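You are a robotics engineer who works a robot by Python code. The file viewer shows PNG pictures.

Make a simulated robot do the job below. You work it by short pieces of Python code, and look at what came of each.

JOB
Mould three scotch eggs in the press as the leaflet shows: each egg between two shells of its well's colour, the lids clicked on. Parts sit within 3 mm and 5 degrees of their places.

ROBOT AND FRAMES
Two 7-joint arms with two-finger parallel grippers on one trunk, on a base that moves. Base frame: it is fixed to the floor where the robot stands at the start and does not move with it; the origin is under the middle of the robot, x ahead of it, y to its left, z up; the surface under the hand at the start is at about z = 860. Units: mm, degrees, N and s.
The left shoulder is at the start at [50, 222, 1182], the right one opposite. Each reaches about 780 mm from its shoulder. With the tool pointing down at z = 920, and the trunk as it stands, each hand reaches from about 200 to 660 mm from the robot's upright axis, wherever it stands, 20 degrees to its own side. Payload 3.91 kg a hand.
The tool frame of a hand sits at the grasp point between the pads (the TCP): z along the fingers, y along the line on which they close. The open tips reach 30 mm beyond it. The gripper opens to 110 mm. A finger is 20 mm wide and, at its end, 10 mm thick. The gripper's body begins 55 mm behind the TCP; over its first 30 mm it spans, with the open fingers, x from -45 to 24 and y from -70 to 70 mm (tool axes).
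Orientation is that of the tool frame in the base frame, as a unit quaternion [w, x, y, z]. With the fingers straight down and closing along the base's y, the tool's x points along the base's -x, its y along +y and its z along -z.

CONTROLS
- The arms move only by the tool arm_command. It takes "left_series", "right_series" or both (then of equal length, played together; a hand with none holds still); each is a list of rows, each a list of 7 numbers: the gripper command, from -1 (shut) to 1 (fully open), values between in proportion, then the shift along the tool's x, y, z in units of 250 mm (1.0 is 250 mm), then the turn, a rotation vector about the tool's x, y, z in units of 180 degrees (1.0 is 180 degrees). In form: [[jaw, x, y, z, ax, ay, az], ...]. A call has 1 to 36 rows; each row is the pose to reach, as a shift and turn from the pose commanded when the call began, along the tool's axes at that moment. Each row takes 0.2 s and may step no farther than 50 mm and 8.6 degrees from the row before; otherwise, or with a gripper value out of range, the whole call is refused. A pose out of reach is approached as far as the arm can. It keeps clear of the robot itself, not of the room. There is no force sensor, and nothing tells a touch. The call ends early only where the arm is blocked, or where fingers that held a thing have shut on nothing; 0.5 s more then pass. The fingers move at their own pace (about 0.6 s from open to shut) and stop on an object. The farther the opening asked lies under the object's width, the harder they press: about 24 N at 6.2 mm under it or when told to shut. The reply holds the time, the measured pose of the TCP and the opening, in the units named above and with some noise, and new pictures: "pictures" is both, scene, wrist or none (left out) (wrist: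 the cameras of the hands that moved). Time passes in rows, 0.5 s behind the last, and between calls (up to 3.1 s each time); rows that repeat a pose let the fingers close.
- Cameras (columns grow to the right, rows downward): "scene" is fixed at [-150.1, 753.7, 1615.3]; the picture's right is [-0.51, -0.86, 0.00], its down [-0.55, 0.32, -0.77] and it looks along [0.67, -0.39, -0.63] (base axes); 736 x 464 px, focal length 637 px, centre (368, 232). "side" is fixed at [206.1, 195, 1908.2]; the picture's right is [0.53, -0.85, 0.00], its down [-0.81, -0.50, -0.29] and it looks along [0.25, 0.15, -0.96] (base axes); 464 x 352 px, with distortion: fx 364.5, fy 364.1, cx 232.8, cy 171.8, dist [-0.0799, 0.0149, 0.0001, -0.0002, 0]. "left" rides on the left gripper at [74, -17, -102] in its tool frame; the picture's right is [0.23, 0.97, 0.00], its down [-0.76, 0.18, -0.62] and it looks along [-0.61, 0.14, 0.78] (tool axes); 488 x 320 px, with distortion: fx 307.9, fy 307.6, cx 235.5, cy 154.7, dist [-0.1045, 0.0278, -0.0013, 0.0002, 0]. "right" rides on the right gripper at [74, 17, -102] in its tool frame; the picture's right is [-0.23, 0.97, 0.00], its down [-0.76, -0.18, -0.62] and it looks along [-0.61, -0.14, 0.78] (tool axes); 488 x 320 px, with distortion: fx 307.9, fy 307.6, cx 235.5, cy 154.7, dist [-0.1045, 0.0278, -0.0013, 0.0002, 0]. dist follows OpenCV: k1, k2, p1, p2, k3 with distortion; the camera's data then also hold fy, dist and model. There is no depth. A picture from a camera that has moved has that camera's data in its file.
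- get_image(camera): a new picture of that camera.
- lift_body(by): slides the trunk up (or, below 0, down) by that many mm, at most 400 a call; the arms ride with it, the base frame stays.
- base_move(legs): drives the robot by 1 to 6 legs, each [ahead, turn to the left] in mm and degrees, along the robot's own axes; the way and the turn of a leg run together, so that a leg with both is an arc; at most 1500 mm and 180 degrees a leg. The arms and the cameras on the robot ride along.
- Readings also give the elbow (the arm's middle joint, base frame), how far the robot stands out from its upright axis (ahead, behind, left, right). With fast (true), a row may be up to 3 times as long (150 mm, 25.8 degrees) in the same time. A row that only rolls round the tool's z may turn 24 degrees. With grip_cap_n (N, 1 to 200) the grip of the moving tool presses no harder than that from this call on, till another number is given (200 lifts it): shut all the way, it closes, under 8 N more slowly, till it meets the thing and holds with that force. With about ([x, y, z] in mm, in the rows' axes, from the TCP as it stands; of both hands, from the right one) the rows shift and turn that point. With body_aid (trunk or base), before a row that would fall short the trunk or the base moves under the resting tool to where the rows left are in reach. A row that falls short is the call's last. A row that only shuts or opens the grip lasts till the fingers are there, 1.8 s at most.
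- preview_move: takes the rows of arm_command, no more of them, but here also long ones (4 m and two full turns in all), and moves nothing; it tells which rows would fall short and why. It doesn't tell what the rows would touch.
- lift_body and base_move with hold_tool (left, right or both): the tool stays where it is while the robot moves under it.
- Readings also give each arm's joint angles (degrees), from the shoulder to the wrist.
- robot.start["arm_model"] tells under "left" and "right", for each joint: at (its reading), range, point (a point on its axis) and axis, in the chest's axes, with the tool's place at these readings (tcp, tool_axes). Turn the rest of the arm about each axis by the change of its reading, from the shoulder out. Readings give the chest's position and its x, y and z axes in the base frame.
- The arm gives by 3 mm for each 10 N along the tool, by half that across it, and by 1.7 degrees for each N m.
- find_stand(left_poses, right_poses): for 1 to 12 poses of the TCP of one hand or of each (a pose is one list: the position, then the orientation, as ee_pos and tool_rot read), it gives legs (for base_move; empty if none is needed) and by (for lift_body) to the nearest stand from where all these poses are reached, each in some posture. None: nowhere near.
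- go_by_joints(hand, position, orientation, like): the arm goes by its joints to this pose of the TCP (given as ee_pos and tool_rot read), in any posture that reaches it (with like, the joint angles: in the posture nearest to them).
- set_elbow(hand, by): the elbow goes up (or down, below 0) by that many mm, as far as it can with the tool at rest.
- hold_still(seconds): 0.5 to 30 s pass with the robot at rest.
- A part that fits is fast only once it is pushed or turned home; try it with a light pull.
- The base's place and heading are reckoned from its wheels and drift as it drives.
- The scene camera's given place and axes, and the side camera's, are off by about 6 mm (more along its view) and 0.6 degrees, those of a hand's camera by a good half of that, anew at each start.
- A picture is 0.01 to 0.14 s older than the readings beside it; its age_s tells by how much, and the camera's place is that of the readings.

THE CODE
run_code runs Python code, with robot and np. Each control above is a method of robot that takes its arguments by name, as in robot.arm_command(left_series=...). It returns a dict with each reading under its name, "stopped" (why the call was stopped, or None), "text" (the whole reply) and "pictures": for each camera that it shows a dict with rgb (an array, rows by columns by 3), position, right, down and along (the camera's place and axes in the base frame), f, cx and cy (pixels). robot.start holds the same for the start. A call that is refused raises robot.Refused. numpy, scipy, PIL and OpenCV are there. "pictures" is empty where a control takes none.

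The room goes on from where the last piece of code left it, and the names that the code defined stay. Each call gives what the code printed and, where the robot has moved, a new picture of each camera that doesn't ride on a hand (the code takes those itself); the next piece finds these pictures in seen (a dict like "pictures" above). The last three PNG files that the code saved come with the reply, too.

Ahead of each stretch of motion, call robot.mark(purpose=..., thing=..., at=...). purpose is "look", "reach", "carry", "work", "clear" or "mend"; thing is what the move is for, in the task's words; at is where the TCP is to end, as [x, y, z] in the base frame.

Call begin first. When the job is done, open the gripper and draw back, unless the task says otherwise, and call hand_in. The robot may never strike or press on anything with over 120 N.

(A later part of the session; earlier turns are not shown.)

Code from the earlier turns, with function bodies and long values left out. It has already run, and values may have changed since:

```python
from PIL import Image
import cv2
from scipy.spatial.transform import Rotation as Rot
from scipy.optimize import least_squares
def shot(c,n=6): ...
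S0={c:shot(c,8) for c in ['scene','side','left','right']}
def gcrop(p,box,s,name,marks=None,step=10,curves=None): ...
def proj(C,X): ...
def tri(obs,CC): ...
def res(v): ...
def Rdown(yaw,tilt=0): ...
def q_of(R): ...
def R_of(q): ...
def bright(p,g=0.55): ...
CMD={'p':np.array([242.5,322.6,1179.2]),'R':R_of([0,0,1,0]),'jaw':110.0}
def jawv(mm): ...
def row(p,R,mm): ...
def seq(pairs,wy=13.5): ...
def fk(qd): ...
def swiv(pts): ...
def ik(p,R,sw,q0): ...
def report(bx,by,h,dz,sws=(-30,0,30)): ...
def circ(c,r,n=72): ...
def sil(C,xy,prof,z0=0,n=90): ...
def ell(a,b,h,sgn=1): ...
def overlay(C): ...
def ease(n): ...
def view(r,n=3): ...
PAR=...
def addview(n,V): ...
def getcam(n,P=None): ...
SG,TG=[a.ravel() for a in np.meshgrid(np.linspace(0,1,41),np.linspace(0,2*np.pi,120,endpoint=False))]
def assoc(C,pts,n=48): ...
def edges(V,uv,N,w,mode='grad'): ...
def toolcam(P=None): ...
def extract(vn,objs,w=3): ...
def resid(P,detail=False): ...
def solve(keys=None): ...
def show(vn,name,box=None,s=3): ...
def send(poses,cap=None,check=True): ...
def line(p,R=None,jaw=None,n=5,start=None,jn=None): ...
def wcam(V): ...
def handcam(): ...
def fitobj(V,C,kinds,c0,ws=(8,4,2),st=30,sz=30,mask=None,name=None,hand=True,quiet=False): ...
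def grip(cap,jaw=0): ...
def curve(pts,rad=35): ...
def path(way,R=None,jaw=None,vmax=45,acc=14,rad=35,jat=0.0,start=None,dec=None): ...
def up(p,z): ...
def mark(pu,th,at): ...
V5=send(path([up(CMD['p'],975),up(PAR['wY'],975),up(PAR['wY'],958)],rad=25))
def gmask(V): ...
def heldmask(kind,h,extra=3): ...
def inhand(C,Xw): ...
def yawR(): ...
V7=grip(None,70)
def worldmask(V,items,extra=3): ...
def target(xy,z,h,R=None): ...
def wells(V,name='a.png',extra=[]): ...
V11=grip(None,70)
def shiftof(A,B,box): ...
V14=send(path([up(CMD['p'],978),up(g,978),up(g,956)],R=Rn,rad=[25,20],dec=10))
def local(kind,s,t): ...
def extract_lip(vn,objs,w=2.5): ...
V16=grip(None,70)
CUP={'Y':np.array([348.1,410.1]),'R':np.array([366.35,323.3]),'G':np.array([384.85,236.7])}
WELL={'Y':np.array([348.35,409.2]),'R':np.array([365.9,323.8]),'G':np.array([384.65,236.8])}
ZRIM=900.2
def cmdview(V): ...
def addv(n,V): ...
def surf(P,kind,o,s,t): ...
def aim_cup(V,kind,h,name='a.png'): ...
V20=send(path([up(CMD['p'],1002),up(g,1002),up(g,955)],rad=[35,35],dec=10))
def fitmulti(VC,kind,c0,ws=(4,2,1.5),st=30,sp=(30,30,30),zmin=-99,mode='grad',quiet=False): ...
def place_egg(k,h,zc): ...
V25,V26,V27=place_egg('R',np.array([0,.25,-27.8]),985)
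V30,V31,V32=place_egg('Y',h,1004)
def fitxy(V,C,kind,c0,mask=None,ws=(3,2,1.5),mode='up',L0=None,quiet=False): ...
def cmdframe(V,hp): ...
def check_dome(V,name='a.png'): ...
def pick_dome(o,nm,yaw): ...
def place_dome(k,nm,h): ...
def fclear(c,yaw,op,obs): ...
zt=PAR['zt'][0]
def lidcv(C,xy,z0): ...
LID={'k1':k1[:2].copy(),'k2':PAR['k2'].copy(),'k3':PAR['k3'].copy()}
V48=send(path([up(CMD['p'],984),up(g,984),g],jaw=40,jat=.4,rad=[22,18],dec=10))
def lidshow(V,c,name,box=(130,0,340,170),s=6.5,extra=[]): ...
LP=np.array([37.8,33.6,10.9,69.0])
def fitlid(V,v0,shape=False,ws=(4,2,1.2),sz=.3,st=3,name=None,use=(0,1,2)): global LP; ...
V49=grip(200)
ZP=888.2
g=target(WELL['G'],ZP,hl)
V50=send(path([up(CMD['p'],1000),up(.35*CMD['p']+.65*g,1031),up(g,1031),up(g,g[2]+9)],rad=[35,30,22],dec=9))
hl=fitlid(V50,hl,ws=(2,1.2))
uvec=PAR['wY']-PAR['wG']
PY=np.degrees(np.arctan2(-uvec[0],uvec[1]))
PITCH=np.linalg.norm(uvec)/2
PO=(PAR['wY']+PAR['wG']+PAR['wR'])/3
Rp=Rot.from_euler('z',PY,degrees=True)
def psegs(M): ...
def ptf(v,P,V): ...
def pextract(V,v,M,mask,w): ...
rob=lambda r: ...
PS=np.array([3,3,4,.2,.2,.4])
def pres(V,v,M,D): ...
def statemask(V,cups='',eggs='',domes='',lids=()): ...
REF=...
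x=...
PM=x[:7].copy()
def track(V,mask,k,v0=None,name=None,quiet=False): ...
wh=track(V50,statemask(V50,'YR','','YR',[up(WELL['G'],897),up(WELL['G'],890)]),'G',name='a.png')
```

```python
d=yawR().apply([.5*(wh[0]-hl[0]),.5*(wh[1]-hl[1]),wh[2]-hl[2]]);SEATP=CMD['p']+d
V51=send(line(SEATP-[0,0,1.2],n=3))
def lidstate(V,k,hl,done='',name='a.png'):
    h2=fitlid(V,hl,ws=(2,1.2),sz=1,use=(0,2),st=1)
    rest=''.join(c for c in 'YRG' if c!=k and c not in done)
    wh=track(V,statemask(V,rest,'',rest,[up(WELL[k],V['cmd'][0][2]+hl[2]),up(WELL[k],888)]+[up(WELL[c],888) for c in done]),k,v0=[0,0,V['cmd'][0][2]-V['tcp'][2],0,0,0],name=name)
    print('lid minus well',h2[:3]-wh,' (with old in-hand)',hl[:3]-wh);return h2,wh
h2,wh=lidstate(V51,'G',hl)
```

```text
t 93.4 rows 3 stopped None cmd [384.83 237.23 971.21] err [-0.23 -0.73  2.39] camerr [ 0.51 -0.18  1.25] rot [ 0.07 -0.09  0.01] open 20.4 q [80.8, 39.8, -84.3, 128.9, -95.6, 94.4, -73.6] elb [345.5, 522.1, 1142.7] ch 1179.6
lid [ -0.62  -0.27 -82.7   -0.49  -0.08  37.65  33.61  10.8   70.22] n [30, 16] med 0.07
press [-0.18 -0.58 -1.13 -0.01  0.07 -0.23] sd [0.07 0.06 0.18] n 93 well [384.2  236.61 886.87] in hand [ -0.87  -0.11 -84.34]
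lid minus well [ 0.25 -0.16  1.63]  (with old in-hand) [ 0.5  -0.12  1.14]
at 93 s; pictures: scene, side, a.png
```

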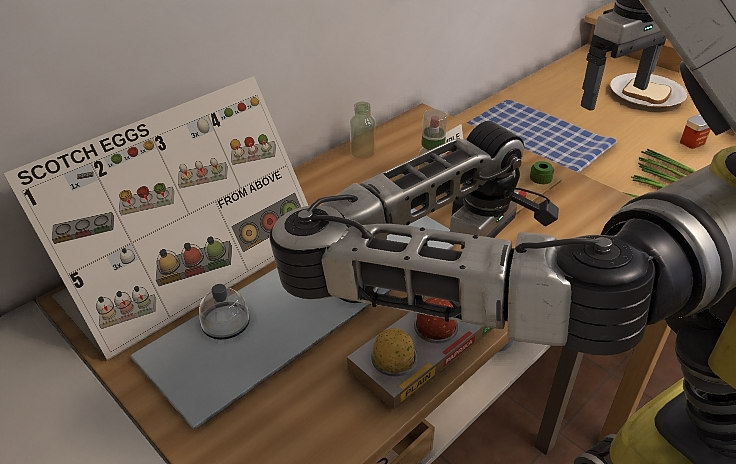

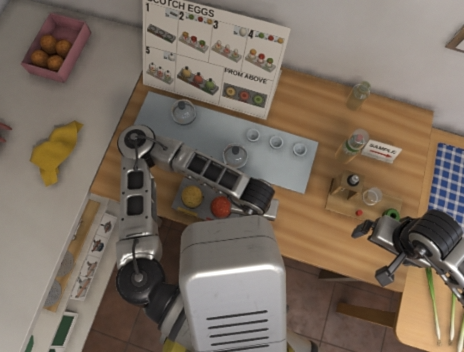

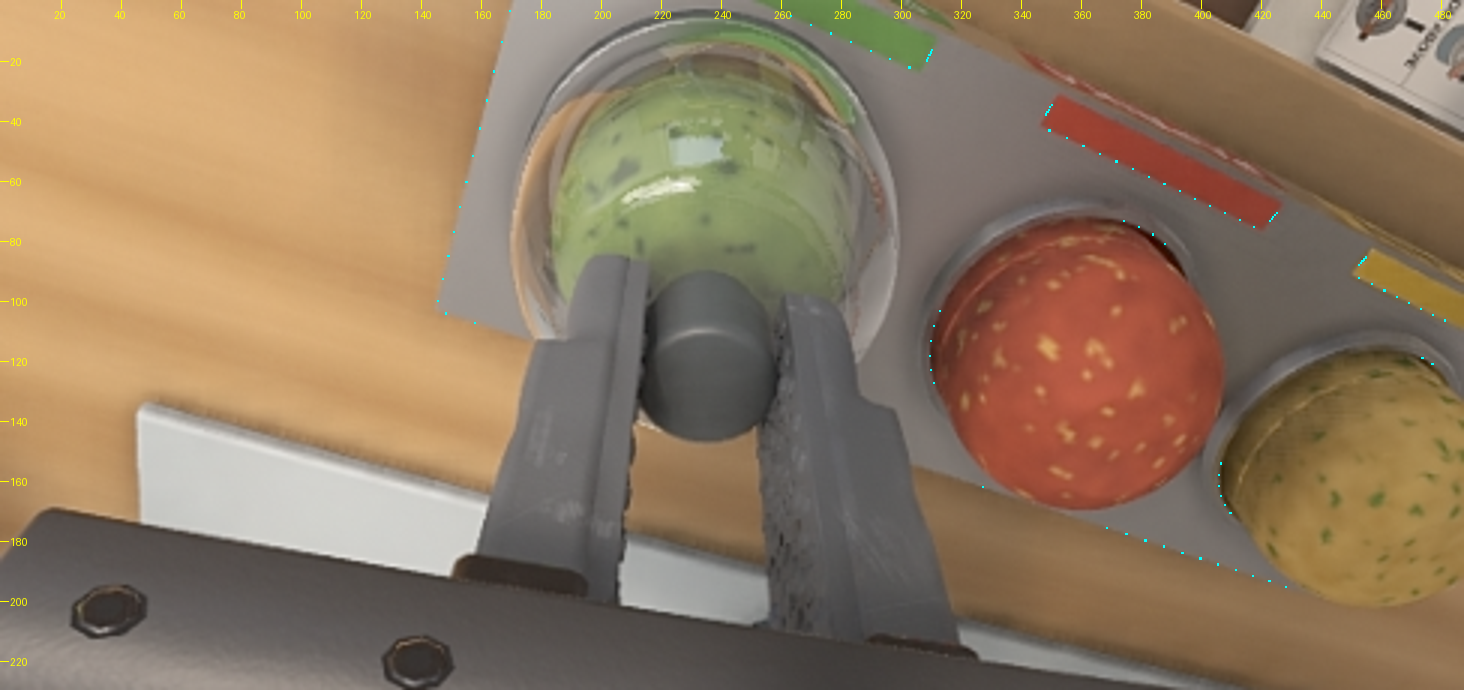

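```python
mark('work','lid',SEATP-[0,0,7])
V52=send(line(SEATP-[0,0,7],n=3))
h2,wh=lidstate(V52,'G',hl)
```

```text
t 94.2 rows 3 stopped None cmd [384.83 237.23 965.41] err [-0.93 -0.63  5.89] camerr [-0.08 -0.01  6.28] rot [ 0.12 -0.08 -0.01] open 20.4 q [80.6, 39.7, -84.4, 128.8, -96.0, 94.3, -73.7] elb [346.6, 521.9, 1144.1] ch 1180.0
lid [ -0.58   0.16 -82.7   -0.08  -0.1   37.65  33.61  10.8   70.22] n [30, 16] med 0.07
press [ 0.09 -0.25 -5.67 -0.05  0.11 -0.2 ] sd [0.08 0.06 0.17] n 97 well [384.47 236.93 882.33] in hand [ -0.51   0.11 -83.08]
lid minus well [-0.07  0.06  0.37]  (with old in-hand) [ 0.14 -0.33 -0.12]
at 94 s; pictures: scene, side, a.png
```

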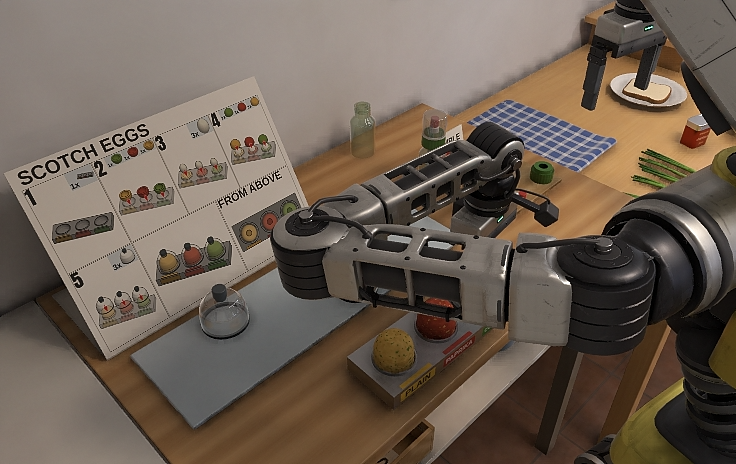

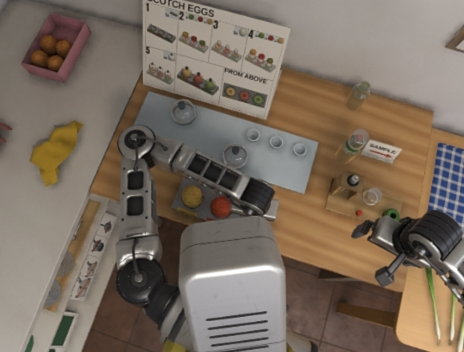

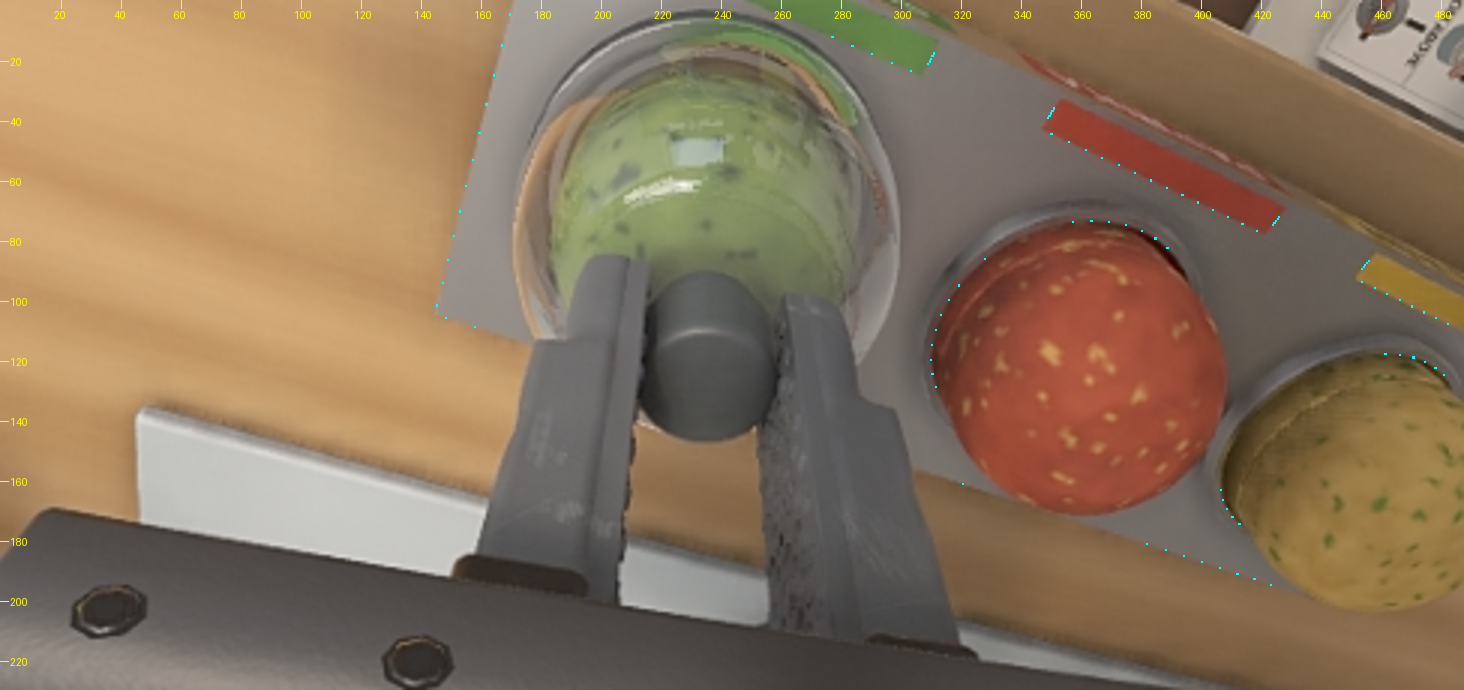

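```python
mark('work','lid',up(CMD['p'],974))
V53=send(line(up(CMD['p'],974.0),n=3))
h2,wh=lidstate(V53,'G',h2)
```

```text
t 94.9 rows 3 stopped None cmd [384.83 237.23 974.  ] err [-0.93 -0.63 -2.7 ] camerr [-0.02  0.02 -2.27] rot [ 0.08 -0.06 -0.  ] open 20.4 q [80.7, 39.8, -84.3, 129.0, -95.8, 94.3, -73.4] elb [346.6, 521.9, 1144.1] ch 1179.6
lid [ -0.62   0.23 -82.35   0.04  -0.3   37.65  33.61  10.8   70.22] n [30, 16] med 0.08
press [ 0.05 -0.15  2.9   0.    0.1  -0.21] sd [0.08 0.06 0.19] n 87 well [384.43 237.04 890.91] in hand [ -0.51   0.21 -83.09]
lid minus well [-0.11  0.01  0.75]  (with old in-hand) [-0.07 -0.05  0.39]
at 95 s; pictures: scene, side, a.png
```

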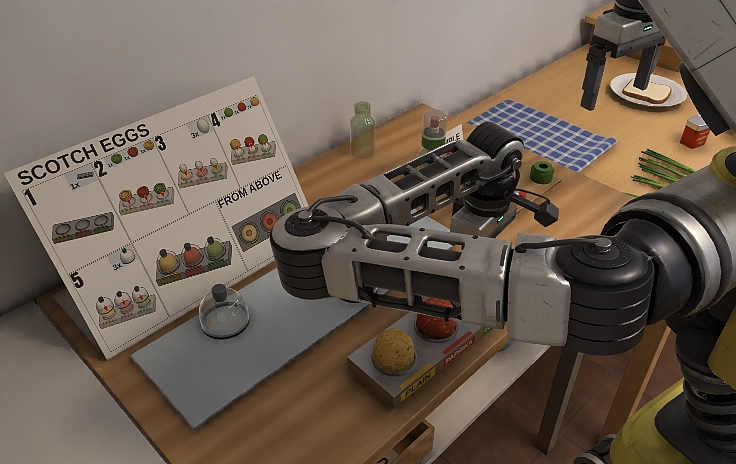

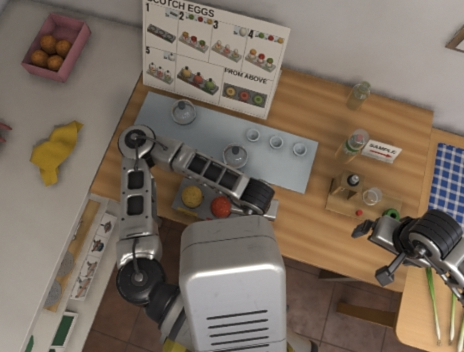

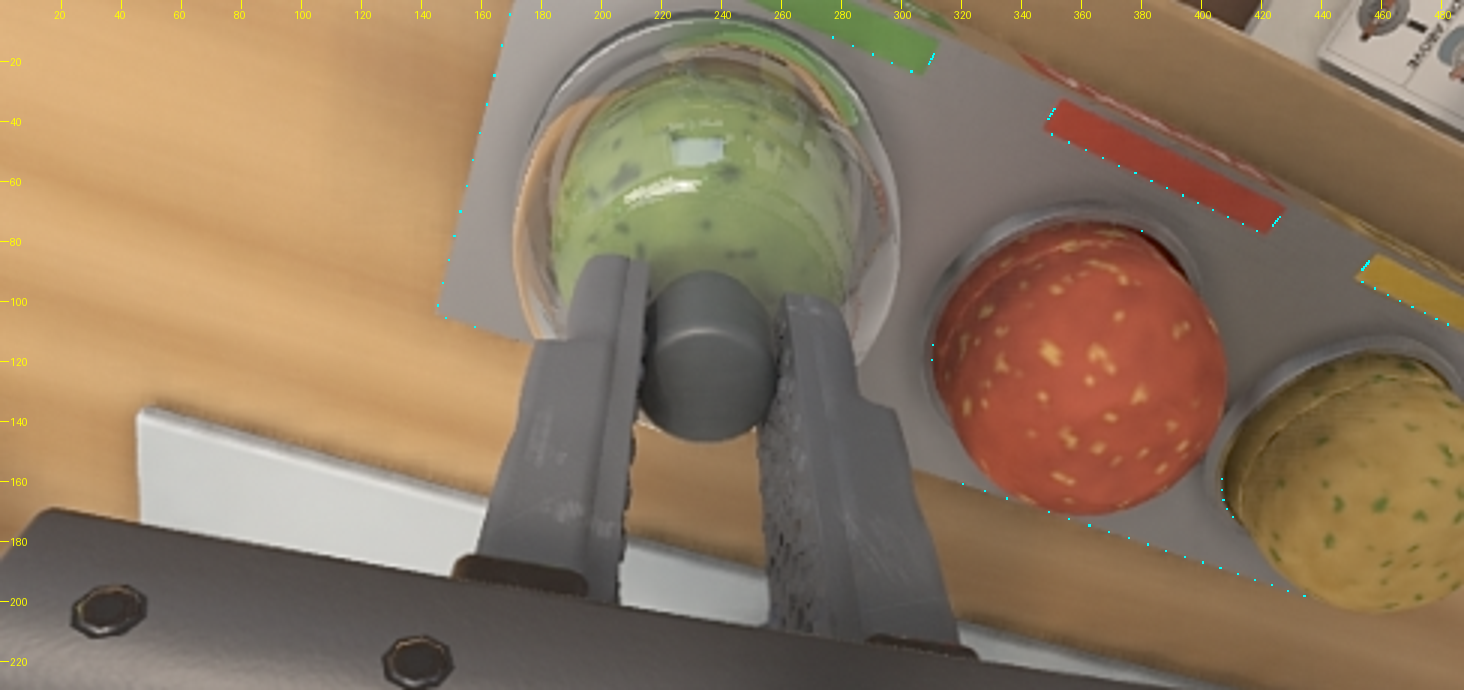

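```python
mark('clear','lid',CMD['p'])
V54=grip(None,40);h3=fitlid(V54,h2-[0,0,2.5,0,0],sz=1)
Dn=shot('side',4);s_=shiftof(S0['side'],Dn,(226,143,244,158));print('k2 shift px',s_);assert np.abs(s_).max()<1
def pick_lid(o,yaw,zc=998):
    g=up(LID[o],949.5);mark('reach','lid',g)
    Va=send(path([up(CMD['p'],zc),up(g,zc-10),g],R=Rdown(yaw),jaw=40,rad=[12,20],dec=10))
    hl=fitlid(Va,[0,0,zt-949.5,0,0],st=.5,name='a.png');assert np.abs(hl[:2]).max()<2.5
    Vb=grip(200);hl=fitlid(Vb,[hl[0],.2,hl[2],0,0],name='a.png');assert 19<Vb['open']<23 and np.abs(hl[3:]).max()<2
    return Va,Vb,hl
def bring_lid(k,hl,done,zc=1031):
    Rn=Rdown(20);g=target(WELL[k],ZP,hl,Rn);mark('carry','lid',g)
    V=send(path([up(CMD['p'],1000),up(.5*CMD['p']+.5*g,zc),up(g,zc),up(g,g[2]+9)],R=Rn,rad=[35,30,22],dec=9))
    hl,wh=lidstate(V,k,hl,done,'b.png');return V,hl,wh
V55,V56,hl=pick_lid('k2',20)
V57,hl2,wh=bring_lid('R',hl,'G')
```

```text
t 95.5 rows 1 stopped None cmd [384.83 237.23 974.  ] err [-0.03 -1.03  0.2 ] camerr [ 0.15 -0.27  1.5 ] rot [ 0.08 -0.22  0.01] open 40.6 q [81.0, 39.8, -84.0, 129.0, -95.4, 94.6, -73.4] elb [346.0, 521.7, 1143.4] ch 1180.0
lid [ -0.78   0.27 -86.68  -0.01   0.37  37.65  33.61  10.8   70.22] n [24, 12, 46] med 0.12
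k2 shift px [-0.08  0.56]
t 97.8 rows 10 stopped None cmd [523.09 372.13 949.5 ] err [-0.09  0.17 -0.3 ] camerr [ 0.27  1.66 -0.61] rot [ 0.02 -0.07 -0.06] open 40.3 q [79.1, 50.7, -83.3, 98.6, -97.2, 89.3, -114.6] elb [307.5, 562.5, 1145.0] ch 1180.6
lid [ -0.95  -0.87 -82.89  -0.09   0.02  37.65  33.61  10.8   70.22] n [26, 22, 46] med 0.08
t 98.4 rows 1 stopped None cmd [523.09 372.13 949.5 ] err [ 1.01 -0.93 -0.6 ] camerr [-0.07  0.33 -1.13] rot [0.02 0.04 0.01] open 20.3 q [79.1, 50.7, -83.3, 98.6, -97.2, 89.3, -114.5] elb [307.5, 562.5, 1145.0] ch 1180.6
lid [ -0.29   0.21 -83.04  -0.09  -0.09  37.65  33.61  10.8   70.22] n [30, 18, 16] med 0.06
t 100.8 rows 10 stopped None cmd [366.65 323.01 980.24] err [-0.85 -0.11  0.56] camerr [-0.98  0.47 -0.76] rot [ 0.08 -0.01 -0.07] open 20.3 q [80.1, 60.8, -81.8, 137.1, -93.8, 93.2, -86.2] elb [267.3, 593.9, 1156.8] ch 1180.6
lid [ -0.02  -0.14 -83.12  -0.42  -0.34  37.65  33.61  10.8   70.22] n [22, 16] med 0.09
press [ 0.71 -1.33  0.36 -0.02  0.05 -0.26] sd [0.11 0.16 0.32] n 62 well [367.04 321.7  888.37] in hand [ -0.14  -1.1  -91.87]
lid minus well [0.11 0.96 8.76]  (with old in-hand) [-0.16  1.31  8.83]
at 101 s; pictures: scene, side, a.png, b.png
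```

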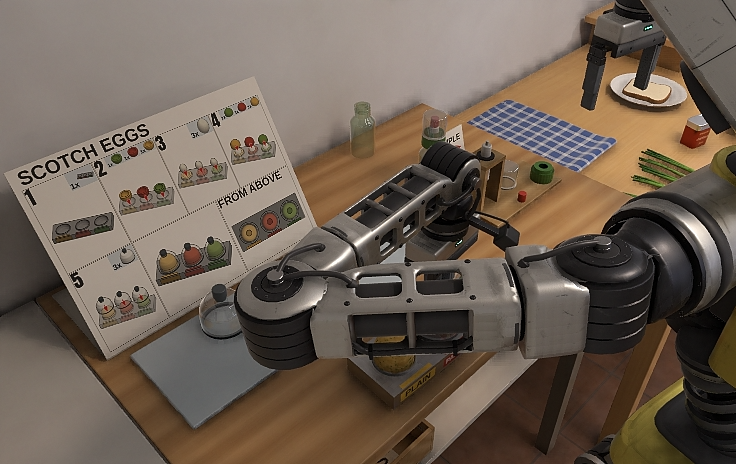

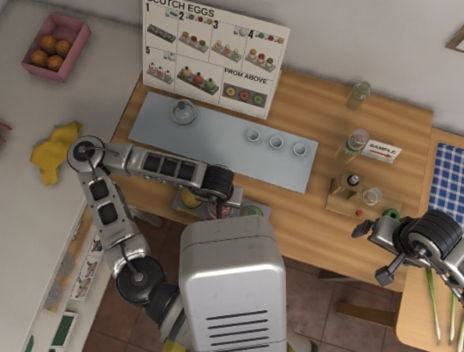

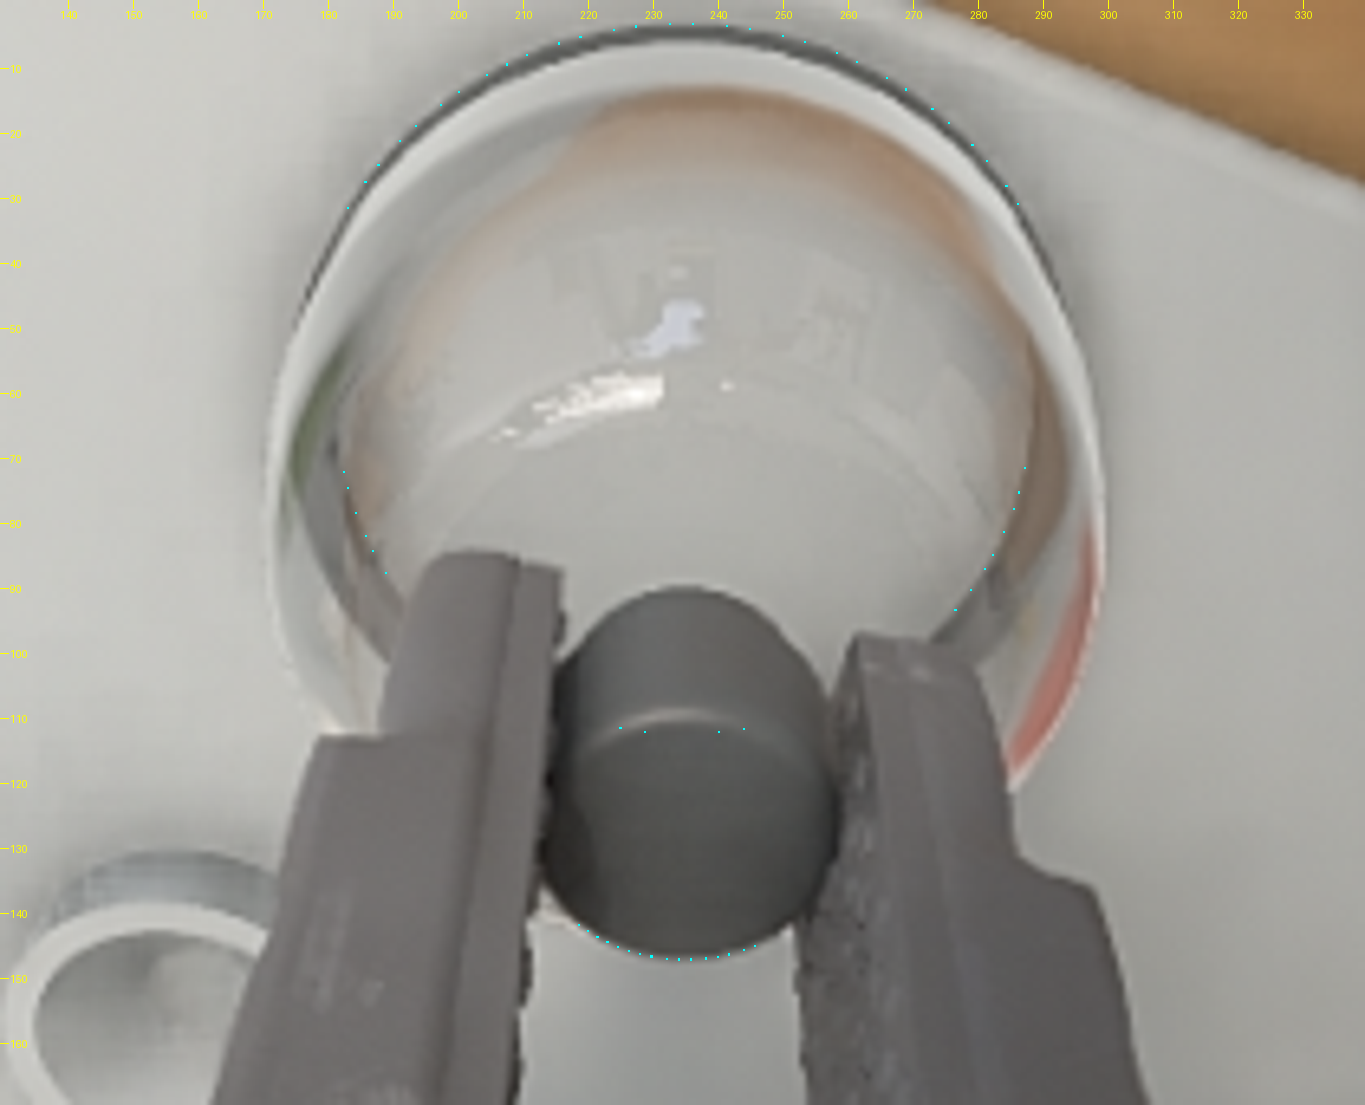

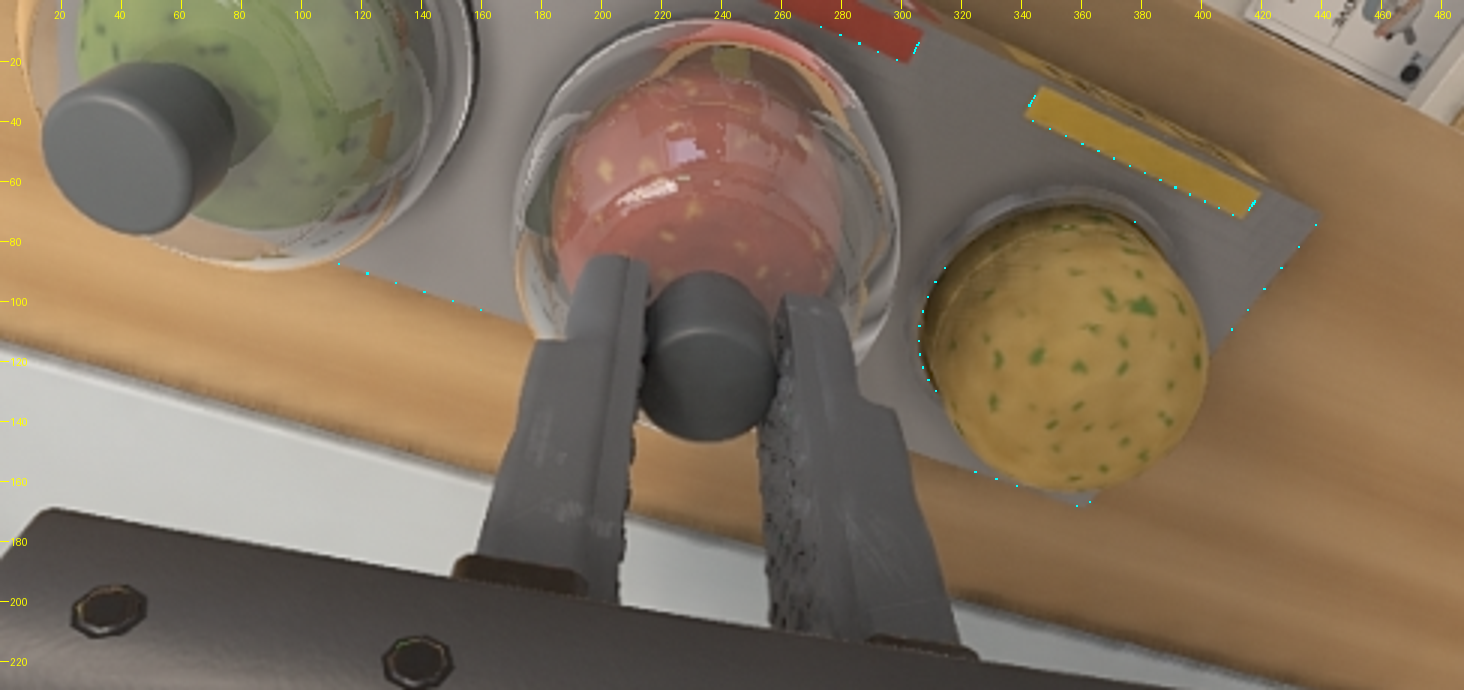

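```python
def press_lid(k,hl,wh,done,dxy):
    S=CMD['p']+yawR().apply([dxy[0],dxy[1],0]);S[2]=971.4;R=CMD['R'];mark('work','lid',S)
    Va=send([(S+[0,0,z],R,0) for z in(6.5,2.5,-1.5,-4.8,-6.2)])
    h2,w2=lidstate(Va,k,hl,done);assert abs(hl[2]-w2[2])<.9 and np.abs(h2[:2]-w2[:2]).max()<1.2
    Vb=send(line(S+[0,0,2.4],n=3));h3,w3=lidstate(Vb,k,hl,done);print('rise under pull',w2[2]-w3[2]);return Va,Vb
V58,V59=press_lid('R',hl,wh,'G',(-.2,-.7))
```

```text
t 102.0 rows 5 stopped None cmd [366.7  322.28 965.2 ] err [0.   0.82 5.3 ] camerr [ 0.1  -0.31  5.49] rot [ 0.07 -0.03 -0.06] open 20.3 q [78.7, 60.4, -82.6, 136.7, -95.8, 92.4, -86.3] elb [264.6, 589.0, 1151.5] ch 1180.9
lid [ -0.67   0.21 -82.46   0.01  -0.16  37.65  33.61  10.8   70.22] n [30, 16] med 0.06
press [-0.03 -0.9  -6.09 -0.02  0.04 -0.22] sd [0.11 0.17 0.31] n 69 well [366.3  322.14 881.91] in hand [ -0.49   0.26 -83.29]
lid minus well [-0.18 -0.05  0.83]  (with old in-hand) [ 0.2  -0.05  0.26]
t 102.8 rows 3 stopped None cmd [366.7  322.28 973.8 ] err [ 0.1   0.82 -3.3 ] camerr [ 0.12 -0.27 -3.08] rot [ 0.03  0.01 -0.05] open 20.3 q [78.8, 60.5, -82.5, 136.9, -95.6, 92.6, -86.1] elb [264.6, 589.0, 1151.5] ch 1180.5
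lid [ -0.66   0.19 -82.46  -0.01  -0.17  37.65  33.61  10.8   70.22] n [30, 16] med 0.07
press [ 0.04 -0.86  2.36  0.05 -0.   -0.18] sd [0.11 0.17 0.31] n 59 well [366.37 322.17 890.36] in hand [ -0.41   0.27 -83.44]
lid minus well [-0.25 -0.08  0.99]  (with old in-hand) [ 0.12 -0.06  0.4 ]
rise under pull 0.14967220860481234
at 103 s; pictures: scene, side, a.png
```

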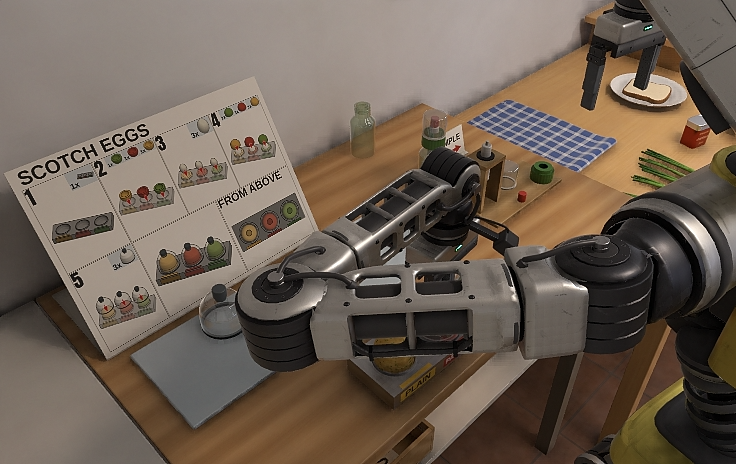

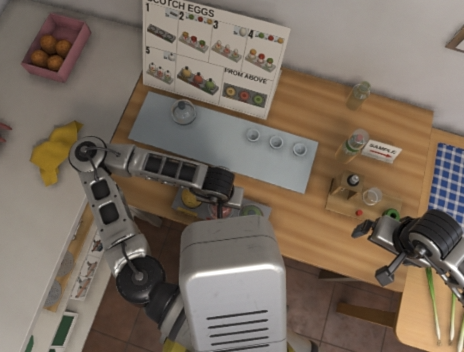

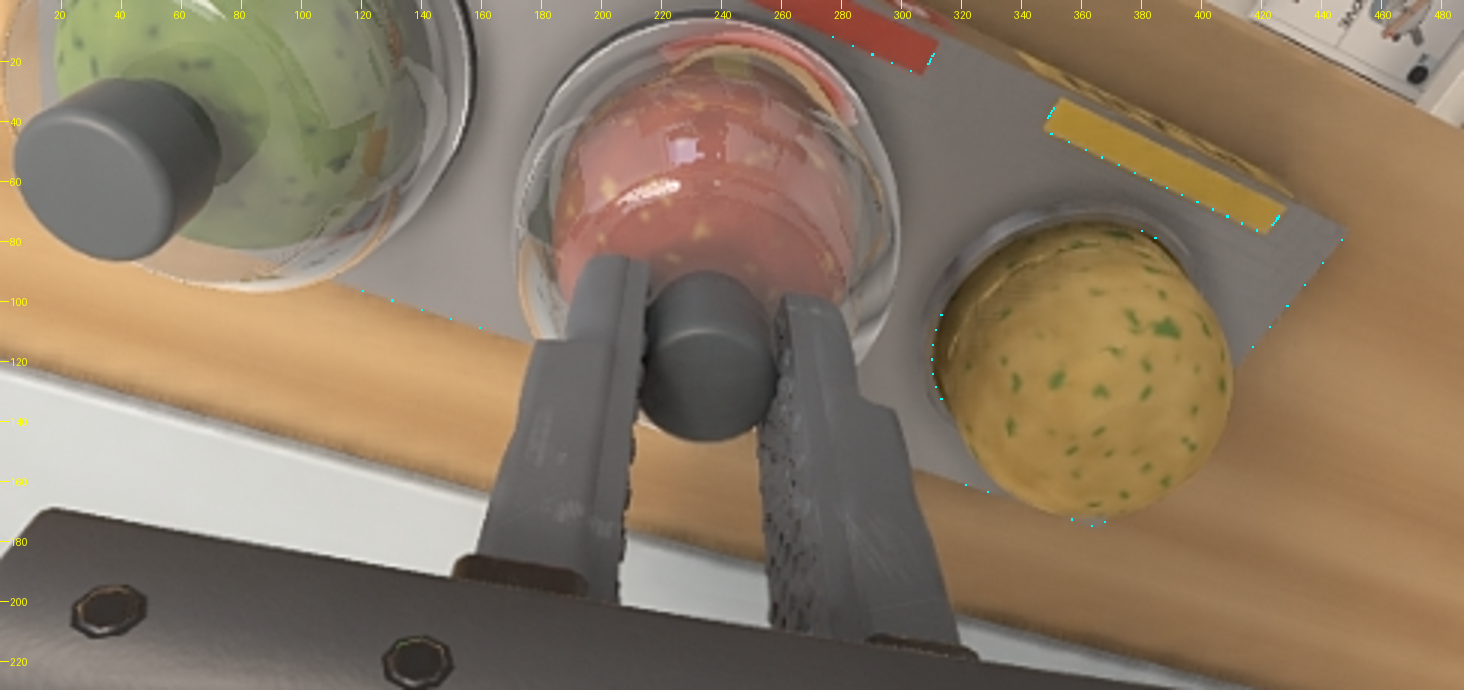

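```python
mark('clear','lid',CMD['p'])
V60=grip(None,40)
Dn2=shot('side',4);s_=shiftof(Dn,Dn2,(170,97,195,125));print('k1 shift px',s_);assert np.abs(s_).max()<.7
V61,V62,hl=pick_lid('k1',28)
V63,hl2,wh=bring_lid('Y',hl,'GR')
```

```text
t 103.4 rows 1 stopped None cmd [366.7  322.28 973.8 ] err [0.5  0.42 0.5 ] camerr [0.6  1.53 0.62] rot [ 0.08 -0.33 -0.03] open 40.7 q [79.0, 60.5, -82.3, 136.9, -95.3, 92.7, -86.2] elb [266.0, 590.7, 1152.4] ch 1180.9
k1 shift px [-0.02  0.  ]
t 106.3 rows 13 stopped None cmd [561.25 584.83 949.5 ] err [ 0.35  0.97 -0.5 ] camerr [-0.23  0.67 -1.66] rot [-0.15 -0.18 -0.28] open 40.7 q [78.7, 59.2, -80.1, 66.5, -95.3, 87.8, -147.4] elb [270.0, 591.8, 1153.2] ch 1180.9
lid [  0.58  -0.37 -82.96   0.12   0.36  37.65  33.61  10.8   70.22] n [30, 23, 45] med 0.15
t 106.9 rows 1 stopped None cmd [561.25 584.83 949.5 ] err [ 0.55  1.17 -1.1 ] camerr [-0.15 -0.22  0.23] rot [-0.05 -0.18 -0.25] open 20.6 q [78.7, 59.2, -80.1, 66.7, -95.3, 87.8, -147.3] elb [270.0, 591.8, 1153.2] ch 1180.9
lid [  1.1    0.41 -82.93   0.28   0.55  37.65  33.61  10.8   70.22] n [30, 17, 17] med 0.16
t 109.9 rows 13 stopped None cmd [347.45 408.44 980.13] err [ 0.35  0.66 -1.13] camerr [ 0.65 -0.54 -1.46] rot [-0.2  -0.02  0.04] open 20.6 q [79.7, 82.1, -82.4, 138.8, -92.8, 89.2, -105.3] elb [163.7, 630.3, 1175.1] ch 1181.2
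lid [  2.18  -0.39 -83.27  -0.64  -0.71  37.65  33.61  10.8   70.22] n [15, 16] med 0.08
press [ 0.04  0.32  0.52  0.05  0.   -0.34] sd [0.15 0.38 0.7 ] n 26 well [348.32 409.2  888.52] in hand [  1.01   0.68 -91.61]
lid minus well [ 1.17 -1.07  8.34]  (with old in-hand) [ 0.1  -0.27  8.68]
at 110 s; pictures: scene, side, a.png, b.png
```

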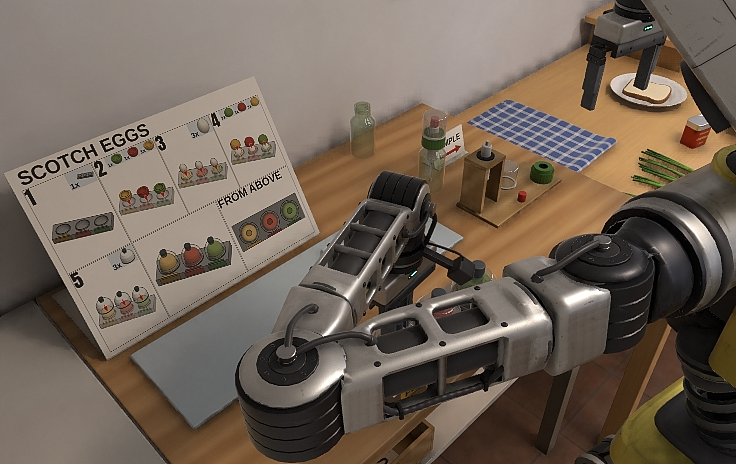

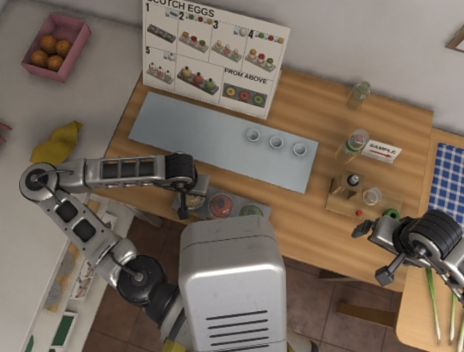

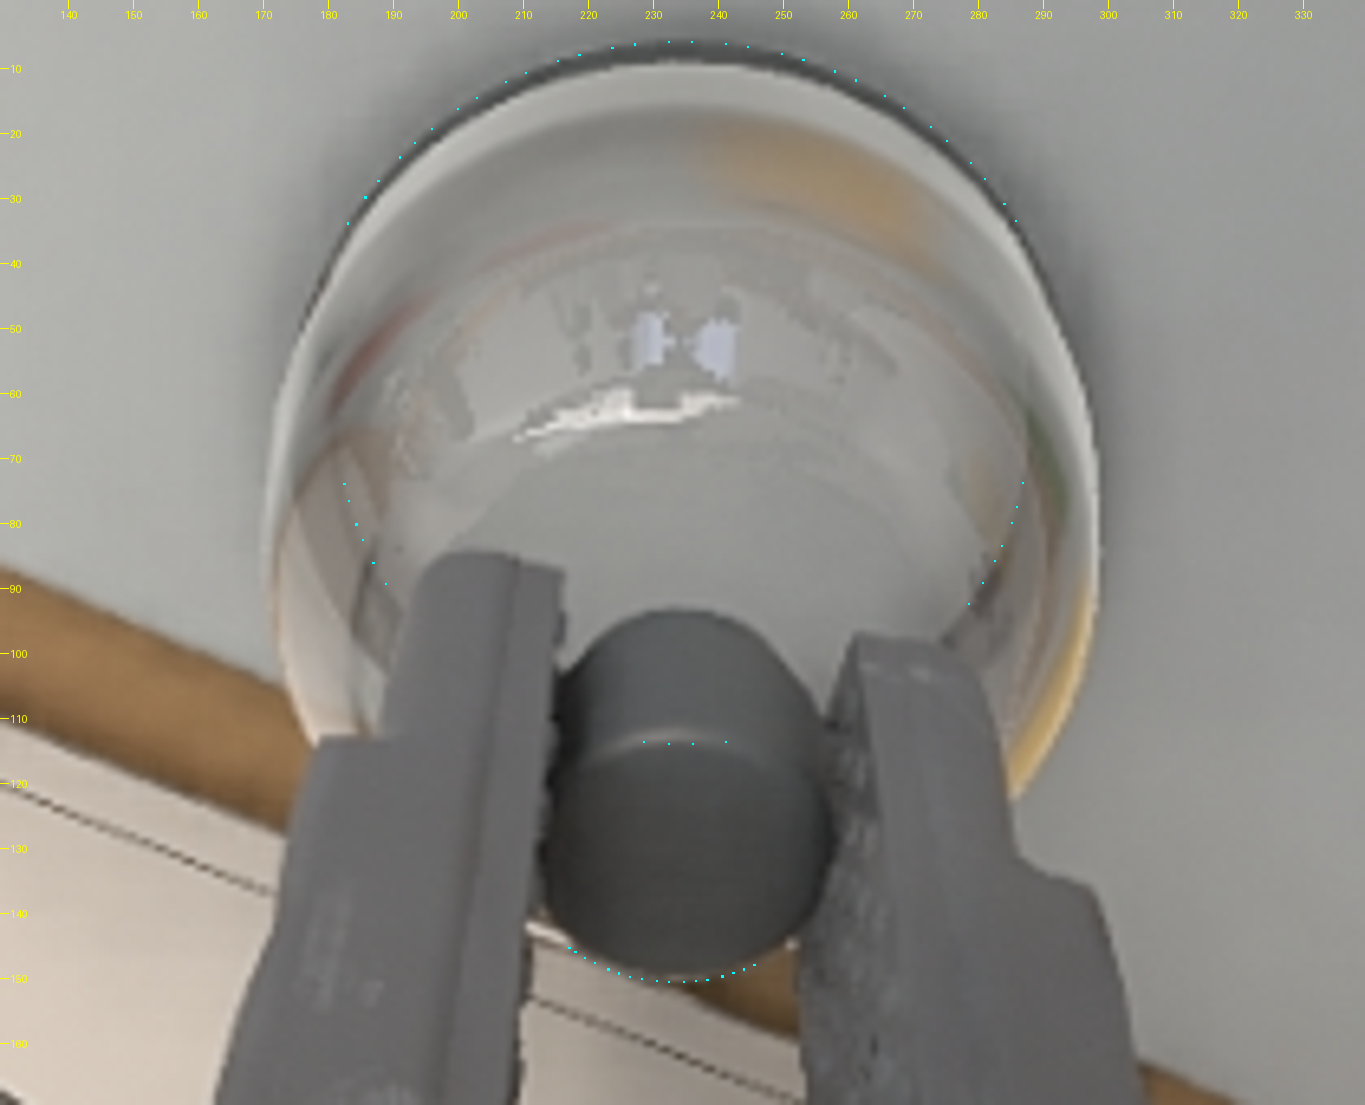

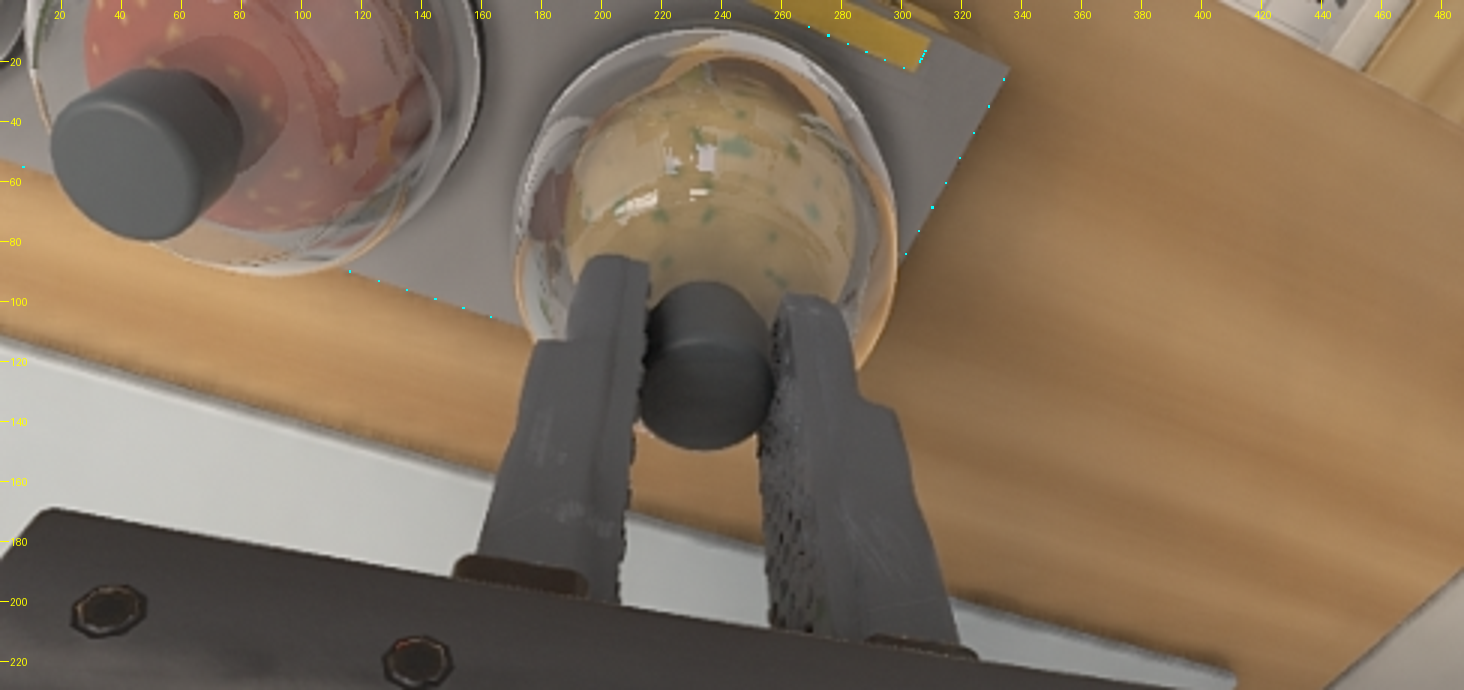

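```python
mk=np.zeros((320,488),np.uint8);mk[45:]=1
Lg=np.stack([36.8*np.cos(TG),36.8*np.sin(TG),0*TG+3.5],-1)
for V in(V62,V63): fitxy(V,handcam(),'glass',hl[:3],mk,mode='down',L0=Lg,ws=(2,1.2))
ims=[gcrop(bright(V,.75),(165,0,305,110),5,None,curves=[proj(handcam(),circ(hl[:3],37.65))]) for V in(V62,V63)]
im=Image.new('RGB',(1400,550));im.paste(ims[0],(0,0));im.paste(ims[1],(700,0));im.save('a.png')
```

```text
glass xy [1.16 0.41] z -82.9 n 27 med 0.15
glass xy [1.08 0.35] z -82.9 n 27 med 0.25
at 110 s; pictures: a.png
```

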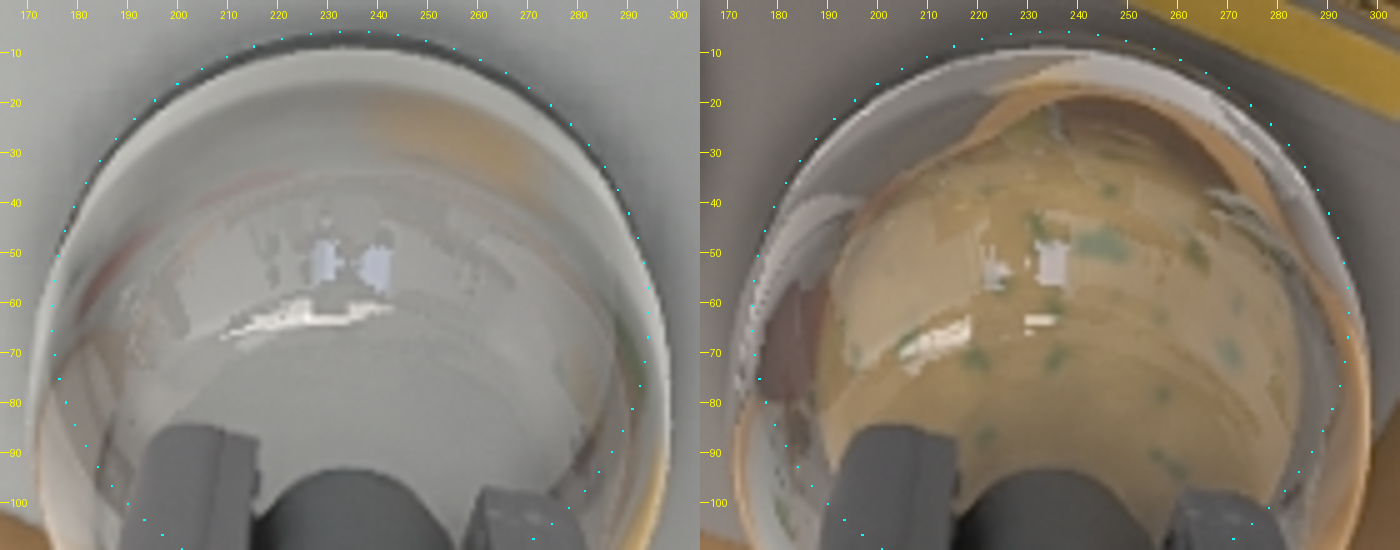

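```python
S=CMD['p']+yawR().apply([-.15,.1,0]);S[2]=971.3;R=CMD['R'];mark('work','lid',S)
V64=send([(S+[0,0,z],R,0) for z in(6.5,2.5,-1.5,-4.8,-6.2)])
h2,w2=lidstate(V64,'Y',hl,'GR');fitxy(V64,handcam(),'glass',hl[:3],mk,mode='down',L0=Lg,ws=(2,1.2))
assert abs(hl[2]-w2[2])<1.2
V65=send(line(S+[0,0,2.4],n=3));h3,w3=lidstate(V65,'Y',hl,'GR');print('rise under pull',w2[2]-w3[2],V65['tcp'][2]-V64['tcp'][2],shiftof(V64,V65,(295,8,350,45)))
```

```text
t 111.1 rows 5 stopped None cmd [347.28 408.48 965.1 ] err [-0.48 -0.58  6.6 ] camerr [-0.28 -1.15  5.79] rot [-0.08 -0.14  0.06] open 20.6 q [78.3, 81.9, -83.1, 138.7, -94.6, 88.1, -105.2] elb [161.1, 628.8, 1170.5] ch 1182.0
lid [  1.03   0.42 -82.42   0.2   -0.24  37.65  33.61  10.8   70.22] n [30, 16] med 0.09
press [ 0.21  0.4  -6.34  0.01  0.03 -0.37] sd [0.14 0.42 0.71] n 25 well [348.49 409.27 881.66] in hand [  1.35   0.59 -83.44]
lid minus well [-0.32 -0.17  1.02]  (with old in-hand) [-0.24 -0.18  0.51]
glass xy [1.02 0.37] z -82.9 n 27 med 0.19
t 111.9 rows 3 stopped None cmd [347.28 408.48 973.7 ] err [-0.48 -0.48 -2.  ] camerr [-0.27 -1.02 -2.73] rot [-0.17 -0.08  0.04] open 20.6 q [78.3, 82.0, -82.8, 139.0, -94.4, 88.2, -105.1] elb [163.6, 631.5, 1169.6] ch 1181.1
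lid [  1.07   0.42 -82.39   0.2   -0.29  37.65  33.61  10.8   70.22] n [30, 16] med 0.10
press [ 0.36  0.78  1.65 -0.01  0.02 -0.16] sd [0.18 0.47 0.8 ] n 24 well [348.64 409.65 889.65] in hand [  1.62   0.9  -84.05]
lid minus well [-0.55 -0.48  1.66]  (with old in-hand) [-0.51 -0.49  1.12]
rise under pull 0.6117702179815012 0.0 [-0.07  0.04]
at 112 s; pictures: scene, side, a.png
```

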